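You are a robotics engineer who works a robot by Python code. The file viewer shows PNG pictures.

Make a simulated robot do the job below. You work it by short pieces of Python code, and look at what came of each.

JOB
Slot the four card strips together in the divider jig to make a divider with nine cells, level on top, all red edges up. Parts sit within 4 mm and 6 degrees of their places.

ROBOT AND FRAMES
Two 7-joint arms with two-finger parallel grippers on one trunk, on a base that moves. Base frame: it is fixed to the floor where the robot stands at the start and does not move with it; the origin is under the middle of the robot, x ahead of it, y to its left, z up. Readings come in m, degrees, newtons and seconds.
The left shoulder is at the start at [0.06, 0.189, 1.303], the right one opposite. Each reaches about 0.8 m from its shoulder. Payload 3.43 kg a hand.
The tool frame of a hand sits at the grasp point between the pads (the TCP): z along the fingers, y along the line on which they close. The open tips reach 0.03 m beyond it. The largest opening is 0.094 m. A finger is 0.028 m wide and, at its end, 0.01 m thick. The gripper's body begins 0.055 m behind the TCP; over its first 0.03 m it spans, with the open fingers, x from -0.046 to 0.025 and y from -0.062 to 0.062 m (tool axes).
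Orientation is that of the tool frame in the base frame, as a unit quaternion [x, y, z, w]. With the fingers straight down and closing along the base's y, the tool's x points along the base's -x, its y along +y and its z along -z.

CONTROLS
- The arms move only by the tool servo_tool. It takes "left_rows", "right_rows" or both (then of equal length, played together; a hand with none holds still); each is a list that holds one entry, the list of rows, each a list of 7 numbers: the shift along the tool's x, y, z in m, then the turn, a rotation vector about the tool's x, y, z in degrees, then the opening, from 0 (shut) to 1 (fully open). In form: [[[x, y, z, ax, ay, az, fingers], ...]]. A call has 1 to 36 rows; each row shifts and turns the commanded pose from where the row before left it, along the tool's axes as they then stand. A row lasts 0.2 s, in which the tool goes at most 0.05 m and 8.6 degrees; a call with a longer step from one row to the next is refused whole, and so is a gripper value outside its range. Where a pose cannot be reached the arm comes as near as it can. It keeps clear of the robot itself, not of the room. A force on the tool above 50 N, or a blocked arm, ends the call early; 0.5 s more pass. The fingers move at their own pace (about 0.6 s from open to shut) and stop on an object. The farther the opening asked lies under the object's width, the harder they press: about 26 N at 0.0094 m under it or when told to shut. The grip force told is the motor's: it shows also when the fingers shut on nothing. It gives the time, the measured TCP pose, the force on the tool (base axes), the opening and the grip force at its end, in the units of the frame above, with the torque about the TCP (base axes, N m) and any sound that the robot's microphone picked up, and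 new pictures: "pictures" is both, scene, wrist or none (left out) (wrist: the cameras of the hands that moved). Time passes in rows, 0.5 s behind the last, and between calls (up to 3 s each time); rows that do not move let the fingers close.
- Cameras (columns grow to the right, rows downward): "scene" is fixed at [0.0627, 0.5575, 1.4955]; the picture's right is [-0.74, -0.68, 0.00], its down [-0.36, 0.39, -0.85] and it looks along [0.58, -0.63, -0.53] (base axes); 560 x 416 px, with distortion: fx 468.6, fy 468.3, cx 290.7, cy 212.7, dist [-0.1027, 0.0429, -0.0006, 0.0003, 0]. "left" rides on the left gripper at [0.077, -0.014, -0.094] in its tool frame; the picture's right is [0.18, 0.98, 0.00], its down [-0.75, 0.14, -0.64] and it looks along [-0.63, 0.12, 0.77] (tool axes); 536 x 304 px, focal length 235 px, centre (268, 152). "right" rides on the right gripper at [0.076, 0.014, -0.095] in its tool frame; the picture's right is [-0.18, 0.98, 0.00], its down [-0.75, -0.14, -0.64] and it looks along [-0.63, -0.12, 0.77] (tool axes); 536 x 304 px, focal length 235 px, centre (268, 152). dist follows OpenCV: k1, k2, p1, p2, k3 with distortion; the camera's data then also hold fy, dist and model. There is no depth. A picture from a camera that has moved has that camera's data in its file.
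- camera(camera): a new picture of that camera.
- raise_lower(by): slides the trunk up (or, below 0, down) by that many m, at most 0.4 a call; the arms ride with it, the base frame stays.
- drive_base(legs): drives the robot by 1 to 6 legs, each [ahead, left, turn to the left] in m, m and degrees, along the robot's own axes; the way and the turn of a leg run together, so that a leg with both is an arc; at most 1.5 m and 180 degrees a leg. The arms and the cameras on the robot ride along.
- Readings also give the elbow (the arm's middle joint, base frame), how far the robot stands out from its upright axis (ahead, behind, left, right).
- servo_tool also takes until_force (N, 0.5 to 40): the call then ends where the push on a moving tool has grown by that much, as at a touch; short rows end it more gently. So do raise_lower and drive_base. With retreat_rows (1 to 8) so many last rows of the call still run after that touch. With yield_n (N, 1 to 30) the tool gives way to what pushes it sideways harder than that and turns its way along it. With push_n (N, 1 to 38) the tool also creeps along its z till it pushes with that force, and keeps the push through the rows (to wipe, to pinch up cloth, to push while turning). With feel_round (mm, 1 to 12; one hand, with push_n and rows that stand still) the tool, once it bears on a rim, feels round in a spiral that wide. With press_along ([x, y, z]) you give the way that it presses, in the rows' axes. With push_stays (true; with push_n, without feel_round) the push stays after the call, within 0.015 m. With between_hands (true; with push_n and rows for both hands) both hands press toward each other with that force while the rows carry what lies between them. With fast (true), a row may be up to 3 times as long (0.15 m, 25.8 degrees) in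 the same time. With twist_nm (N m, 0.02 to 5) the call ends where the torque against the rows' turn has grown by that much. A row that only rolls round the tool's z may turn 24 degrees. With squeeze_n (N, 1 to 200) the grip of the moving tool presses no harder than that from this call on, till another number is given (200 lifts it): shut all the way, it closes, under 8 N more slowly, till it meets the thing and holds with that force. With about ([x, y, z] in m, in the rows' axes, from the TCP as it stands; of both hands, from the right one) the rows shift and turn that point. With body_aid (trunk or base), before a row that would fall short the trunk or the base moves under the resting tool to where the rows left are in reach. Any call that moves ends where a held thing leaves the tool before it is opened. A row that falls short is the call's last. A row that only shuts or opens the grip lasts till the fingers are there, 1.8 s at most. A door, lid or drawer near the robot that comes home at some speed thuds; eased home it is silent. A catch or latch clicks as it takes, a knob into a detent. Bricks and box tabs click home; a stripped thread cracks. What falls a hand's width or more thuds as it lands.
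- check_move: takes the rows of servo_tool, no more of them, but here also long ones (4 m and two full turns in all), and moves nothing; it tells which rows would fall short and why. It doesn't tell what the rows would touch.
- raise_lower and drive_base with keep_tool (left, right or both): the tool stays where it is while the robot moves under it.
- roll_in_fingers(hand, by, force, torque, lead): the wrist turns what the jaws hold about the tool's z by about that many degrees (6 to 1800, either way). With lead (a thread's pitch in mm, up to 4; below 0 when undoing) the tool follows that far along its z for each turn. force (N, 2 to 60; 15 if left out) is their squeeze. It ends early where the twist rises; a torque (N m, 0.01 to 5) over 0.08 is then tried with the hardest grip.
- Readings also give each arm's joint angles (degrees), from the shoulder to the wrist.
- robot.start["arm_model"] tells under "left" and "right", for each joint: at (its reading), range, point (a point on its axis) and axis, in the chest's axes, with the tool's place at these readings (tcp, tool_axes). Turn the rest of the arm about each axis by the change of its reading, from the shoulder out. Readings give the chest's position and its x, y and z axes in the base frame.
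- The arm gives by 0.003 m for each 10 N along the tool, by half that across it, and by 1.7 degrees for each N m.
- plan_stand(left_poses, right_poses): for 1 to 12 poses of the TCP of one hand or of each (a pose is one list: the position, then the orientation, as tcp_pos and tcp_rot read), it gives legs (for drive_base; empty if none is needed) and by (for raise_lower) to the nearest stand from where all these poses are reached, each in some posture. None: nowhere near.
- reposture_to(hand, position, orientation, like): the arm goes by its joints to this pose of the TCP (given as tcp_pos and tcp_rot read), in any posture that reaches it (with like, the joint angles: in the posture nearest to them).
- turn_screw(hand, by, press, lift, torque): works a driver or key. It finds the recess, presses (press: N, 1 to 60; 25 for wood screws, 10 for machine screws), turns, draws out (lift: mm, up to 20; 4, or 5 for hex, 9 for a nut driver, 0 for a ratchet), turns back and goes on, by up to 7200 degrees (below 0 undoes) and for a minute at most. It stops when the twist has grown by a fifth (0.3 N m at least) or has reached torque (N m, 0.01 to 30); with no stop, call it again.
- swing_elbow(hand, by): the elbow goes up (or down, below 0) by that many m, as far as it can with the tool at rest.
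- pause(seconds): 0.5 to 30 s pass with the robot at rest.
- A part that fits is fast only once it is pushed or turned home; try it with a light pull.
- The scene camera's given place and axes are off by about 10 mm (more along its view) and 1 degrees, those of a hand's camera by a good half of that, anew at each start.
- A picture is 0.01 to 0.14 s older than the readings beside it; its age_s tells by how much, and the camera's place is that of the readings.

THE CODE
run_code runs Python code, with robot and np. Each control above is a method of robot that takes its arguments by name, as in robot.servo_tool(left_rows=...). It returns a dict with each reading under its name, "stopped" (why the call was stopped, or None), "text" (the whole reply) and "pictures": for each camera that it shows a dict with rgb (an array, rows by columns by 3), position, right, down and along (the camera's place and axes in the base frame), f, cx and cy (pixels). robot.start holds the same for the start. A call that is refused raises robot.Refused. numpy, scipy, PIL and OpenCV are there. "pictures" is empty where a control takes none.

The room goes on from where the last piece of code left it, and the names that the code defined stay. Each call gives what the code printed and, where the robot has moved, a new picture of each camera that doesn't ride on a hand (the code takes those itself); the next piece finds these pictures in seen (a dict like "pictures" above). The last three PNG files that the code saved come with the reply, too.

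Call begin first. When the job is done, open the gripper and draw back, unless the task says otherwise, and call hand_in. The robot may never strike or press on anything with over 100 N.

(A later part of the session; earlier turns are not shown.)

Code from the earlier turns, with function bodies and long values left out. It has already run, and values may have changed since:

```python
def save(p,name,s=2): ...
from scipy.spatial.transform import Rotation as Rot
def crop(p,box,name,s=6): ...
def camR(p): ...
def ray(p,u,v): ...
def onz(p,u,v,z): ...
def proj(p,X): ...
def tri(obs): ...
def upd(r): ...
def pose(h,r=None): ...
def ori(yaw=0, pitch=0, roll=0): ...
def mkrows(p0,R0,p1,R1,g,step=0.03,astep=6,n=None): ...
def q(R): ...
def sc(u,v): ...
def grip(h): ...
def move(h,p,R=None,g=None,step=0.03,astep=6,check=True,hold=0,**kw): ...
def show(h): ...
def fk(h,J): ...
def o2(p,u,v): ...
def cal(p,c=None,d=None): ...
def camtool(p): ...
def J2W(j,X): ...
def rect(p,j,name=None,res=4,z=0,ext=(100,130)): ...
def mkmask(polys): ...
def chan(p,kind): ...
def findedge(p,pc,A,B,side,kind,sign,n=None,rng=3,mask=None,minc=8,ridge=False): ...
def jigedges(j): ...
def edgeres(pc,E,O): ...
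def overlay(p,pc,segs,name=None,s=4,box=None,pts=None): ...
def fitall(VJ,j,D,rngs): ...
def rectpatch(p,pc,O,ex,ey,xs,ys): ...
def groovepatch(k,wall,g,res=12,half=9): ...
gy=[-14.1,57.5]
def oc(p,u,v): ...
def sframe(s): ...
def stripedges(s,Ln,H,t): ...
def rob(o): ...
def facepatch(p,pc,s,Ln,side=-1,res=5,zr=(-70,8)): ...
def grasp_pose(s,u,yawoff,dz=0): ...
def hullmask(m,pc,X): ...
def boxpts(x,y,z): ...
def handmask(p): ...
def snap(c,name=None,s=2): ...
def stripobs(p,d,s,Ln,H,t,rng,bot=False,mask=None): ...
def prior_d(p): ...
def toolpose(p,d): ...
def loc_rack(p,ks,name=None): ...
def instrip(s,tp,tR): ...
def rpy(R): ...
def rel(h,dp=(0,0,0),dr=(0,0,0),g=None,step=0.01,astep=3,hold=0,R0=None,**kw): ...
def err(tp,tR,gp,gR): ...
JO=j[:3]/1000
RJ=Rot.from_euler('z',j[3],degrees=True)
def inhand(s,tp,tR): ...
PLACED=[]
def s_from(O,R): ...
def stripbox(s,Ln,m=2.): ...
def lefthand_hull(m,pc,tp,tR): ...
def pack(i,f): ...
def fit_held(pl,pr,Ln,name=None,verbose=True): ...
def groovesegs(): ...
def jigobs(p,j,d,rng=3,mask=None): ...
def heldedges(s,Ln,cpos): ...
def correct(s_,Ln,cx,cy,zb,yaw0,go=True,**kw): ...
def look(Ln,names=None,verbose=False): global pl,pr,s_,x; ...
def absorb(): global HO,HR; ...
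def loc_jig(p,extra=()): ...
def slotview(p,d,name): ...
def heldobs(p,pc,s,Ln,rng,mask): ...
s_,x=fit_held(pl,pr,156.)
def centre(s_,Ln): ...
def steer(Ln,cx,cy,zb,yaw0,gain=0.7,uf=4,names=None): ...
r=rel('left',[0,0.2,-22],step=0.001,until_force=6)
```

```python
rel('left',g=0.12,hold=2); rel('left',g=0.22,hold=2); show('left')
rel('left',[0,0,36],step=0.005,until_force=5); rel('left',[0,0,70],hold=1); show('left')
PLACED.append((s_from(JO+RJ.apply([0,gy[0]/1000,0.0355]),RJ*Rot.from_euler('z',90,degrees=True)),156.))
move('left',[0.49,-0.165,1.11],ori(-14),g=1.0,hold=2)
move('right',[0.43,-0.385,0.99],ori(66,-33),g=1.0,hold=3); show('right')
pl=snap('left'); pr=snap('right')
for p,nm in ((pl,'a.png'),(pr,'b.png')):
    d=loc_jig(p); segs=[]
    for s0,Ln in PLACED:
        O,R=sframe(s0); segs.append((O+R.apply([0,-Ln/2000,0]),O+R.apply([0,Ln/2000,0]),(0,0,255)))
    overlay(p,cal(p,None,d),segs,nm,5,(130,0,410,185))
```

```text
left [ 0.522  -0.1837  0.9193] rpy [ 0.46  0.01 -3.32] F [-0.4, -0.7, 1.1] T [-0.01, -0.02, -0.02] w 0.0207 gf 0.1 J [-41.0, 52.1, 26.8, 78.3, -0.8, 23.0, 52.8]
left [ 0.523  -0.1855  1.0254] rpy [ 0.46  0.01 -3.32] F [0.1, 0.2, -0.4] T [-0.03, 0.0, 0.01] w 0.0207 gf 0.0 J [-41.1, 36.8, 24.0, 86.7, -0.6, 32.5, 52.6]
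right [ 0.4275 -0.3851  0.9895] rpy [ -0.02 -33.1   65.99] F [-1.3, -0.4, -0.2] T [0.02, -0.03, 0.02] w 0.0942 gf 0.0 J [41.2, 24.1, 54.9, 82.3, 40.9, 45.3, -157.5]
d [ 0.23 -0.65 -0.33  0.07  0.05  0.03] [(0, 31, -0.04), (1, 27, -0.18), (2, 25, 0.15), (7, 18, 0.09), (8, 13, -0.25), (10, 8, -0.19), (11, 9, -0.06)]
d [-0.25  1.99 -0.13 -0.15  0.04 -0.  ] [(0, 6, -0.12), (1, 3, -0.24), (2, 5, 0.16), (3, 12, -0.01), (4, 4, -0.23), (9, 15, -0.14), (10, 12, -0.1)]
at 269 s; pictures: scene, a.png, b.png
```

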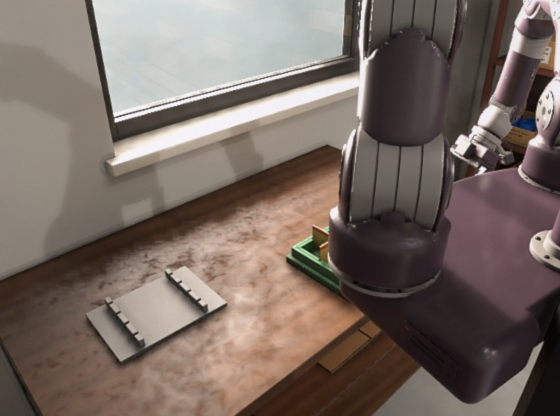

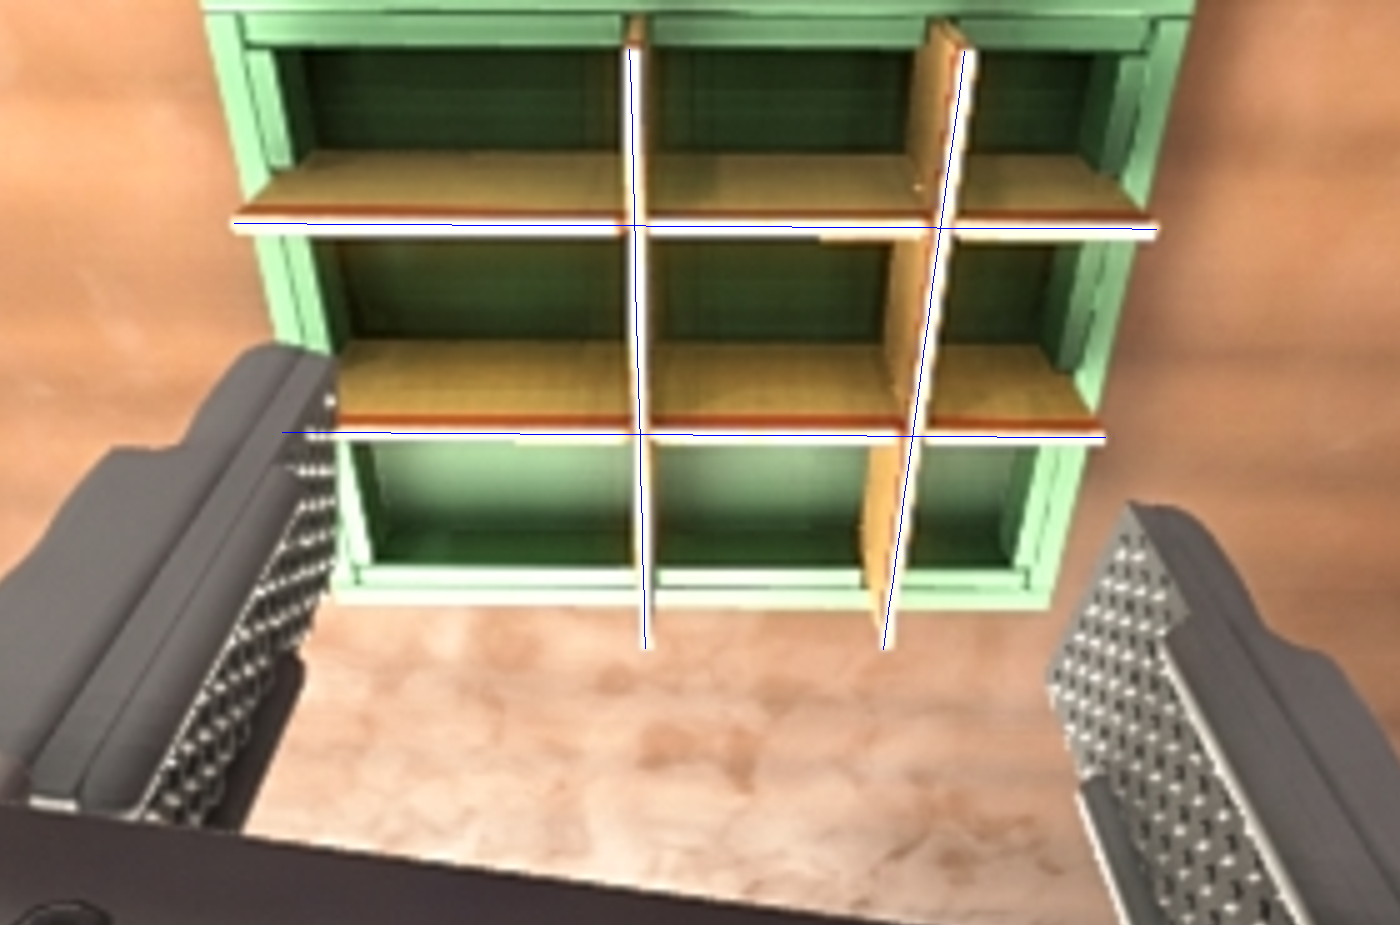

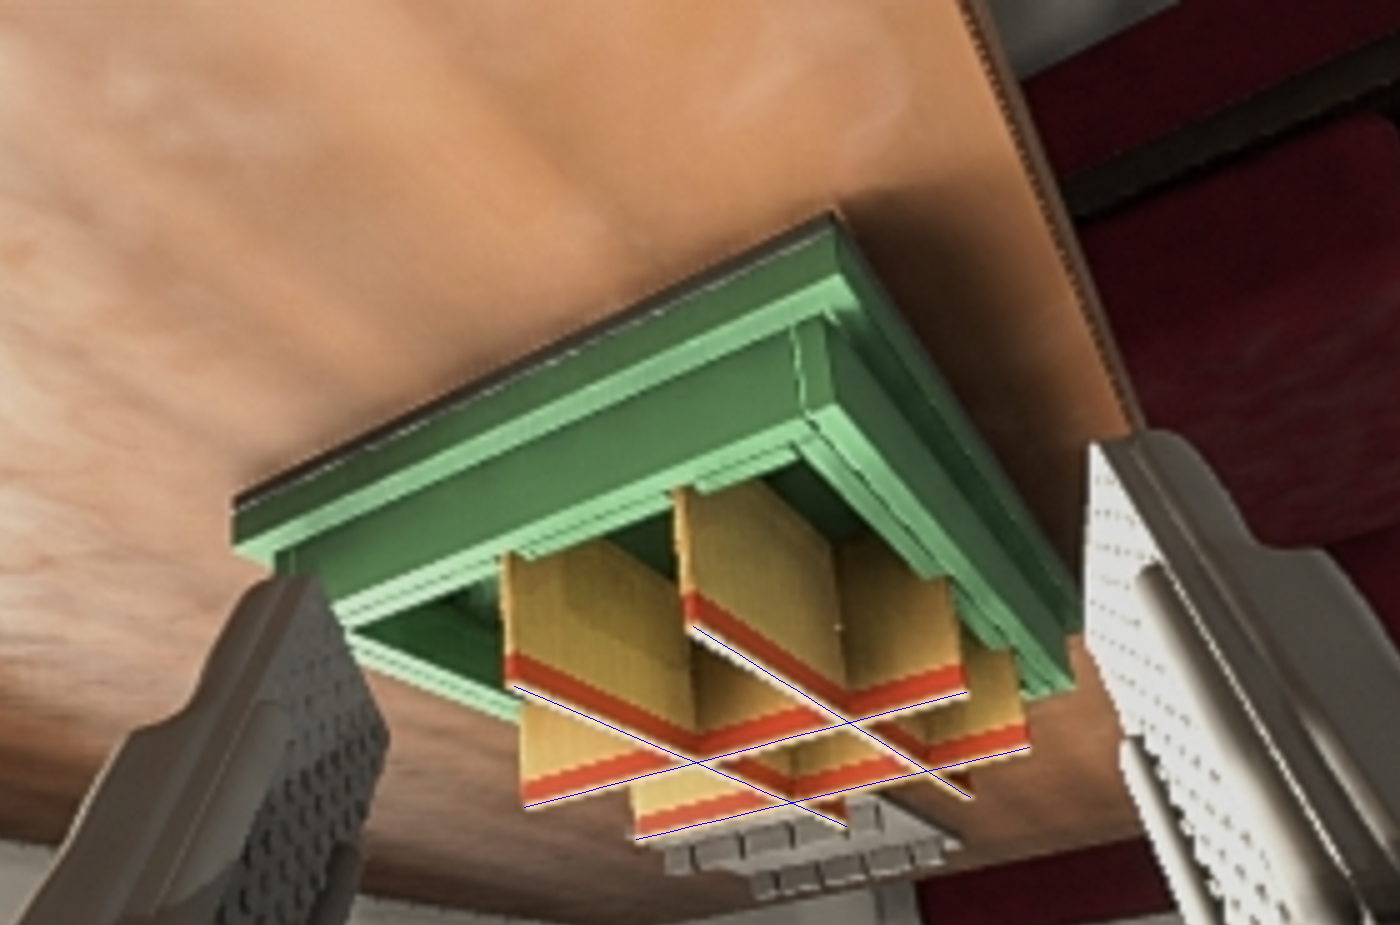

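```python
move('right',[0.41,-0.43,1.06],ori(45,-15),g=1.0)
move('right',[0.42,-0.46,1.12],ori(0),g=1.0); show('right')
move('left',[0.52,0.06,1.15],ori(-14),g=1.0,hold=2); show('left')
upd(robot.pause(seconds=2))
pl=snap('left','a.png'); d=loc_jig(pl); segs=[]
for s0,Ln in PLACED:
    O,R=sframe(s0); segs.append((O+R.apply([0,-Ln/2000,0]),O+R.apply([0,Ln/2000,0]),(0,0,255)))
overlay(pl,cal(pl,None,d),segs,'b.png',5,(0,0,260,150))
```

```text
right [ 0.4202 -0.4615  1.1217] rpy [0.34 0.11 0.  ] F [0.2, 0.1, -0.3] T [-0.01, -0.01, 0.0] w 0.0942 gf 0.1 J [33.5, 8.3, 33.7, 99.3, 0.2, 38.8, -48.0]
left [0.5209 0.0607 1.1509] rpy [ -0.24   0.09 -14.14] F [-0.6, -0.1, -0.1] T [0.02, 0.0, 0.02] w 0.094 gf 0.1 J [-8.8, -4.0, 26.1, 123.4, 0.4, 34.6, 8.8]
d [-0.33  0.11 -0.03  0.01 -0.02 -0.02] [(0, 10, 0.09), (1, 9, -0.05), (2, 8, 0.06), (7, 8, -0.12), (9, 21, 0.01), (10, 19, -0.11), (11, 16, 0.07)]
at 277 s; pictures: scene, a.png, b.png
```

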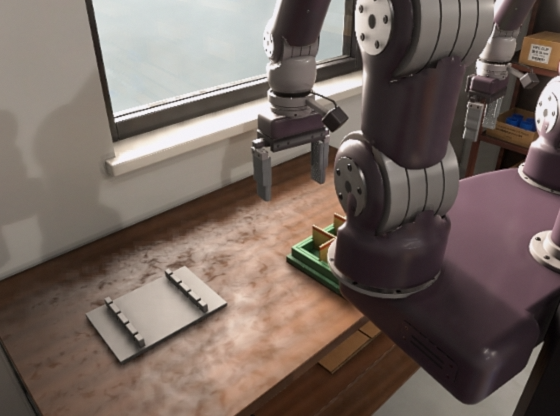

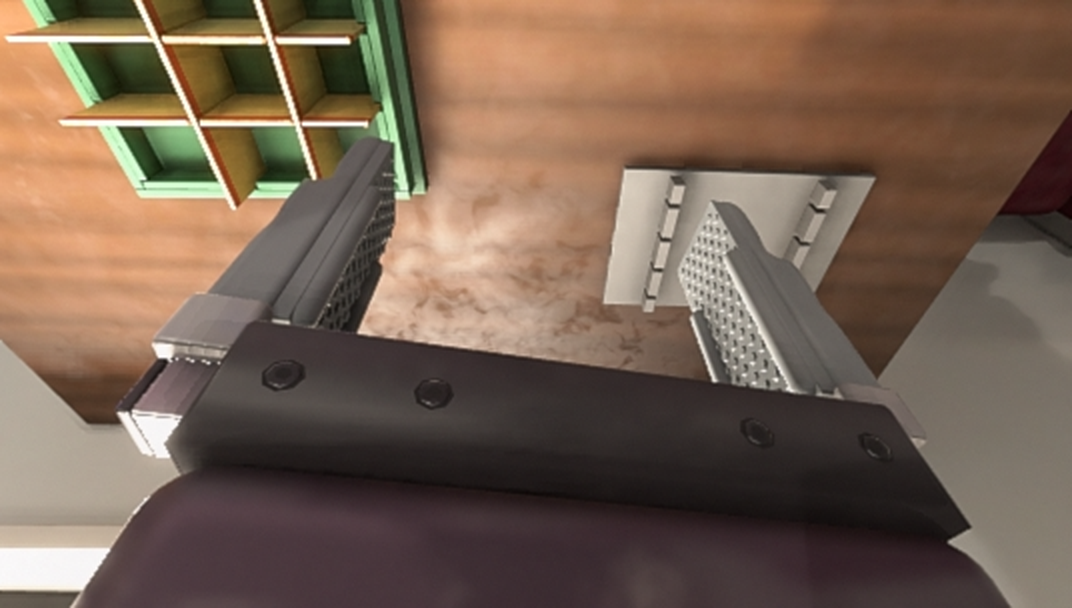

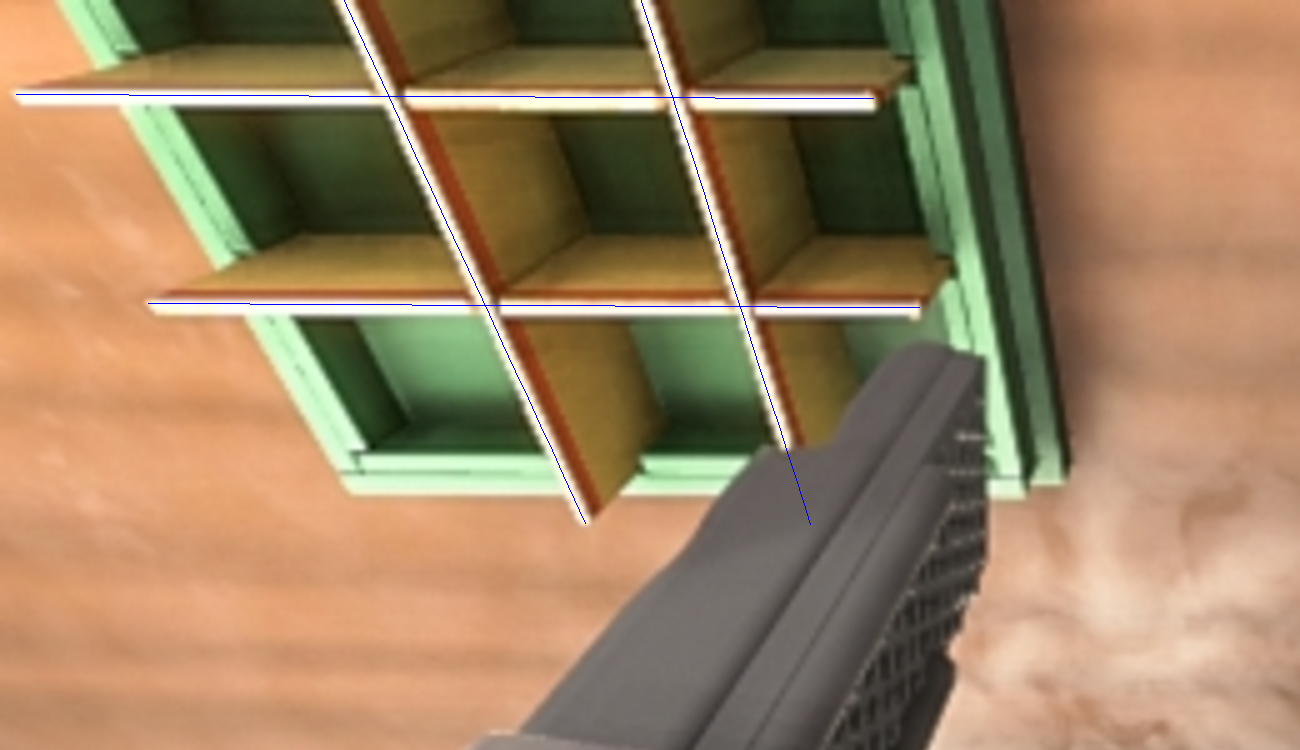

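Request:
hand_in()

```text
Handed in.
```

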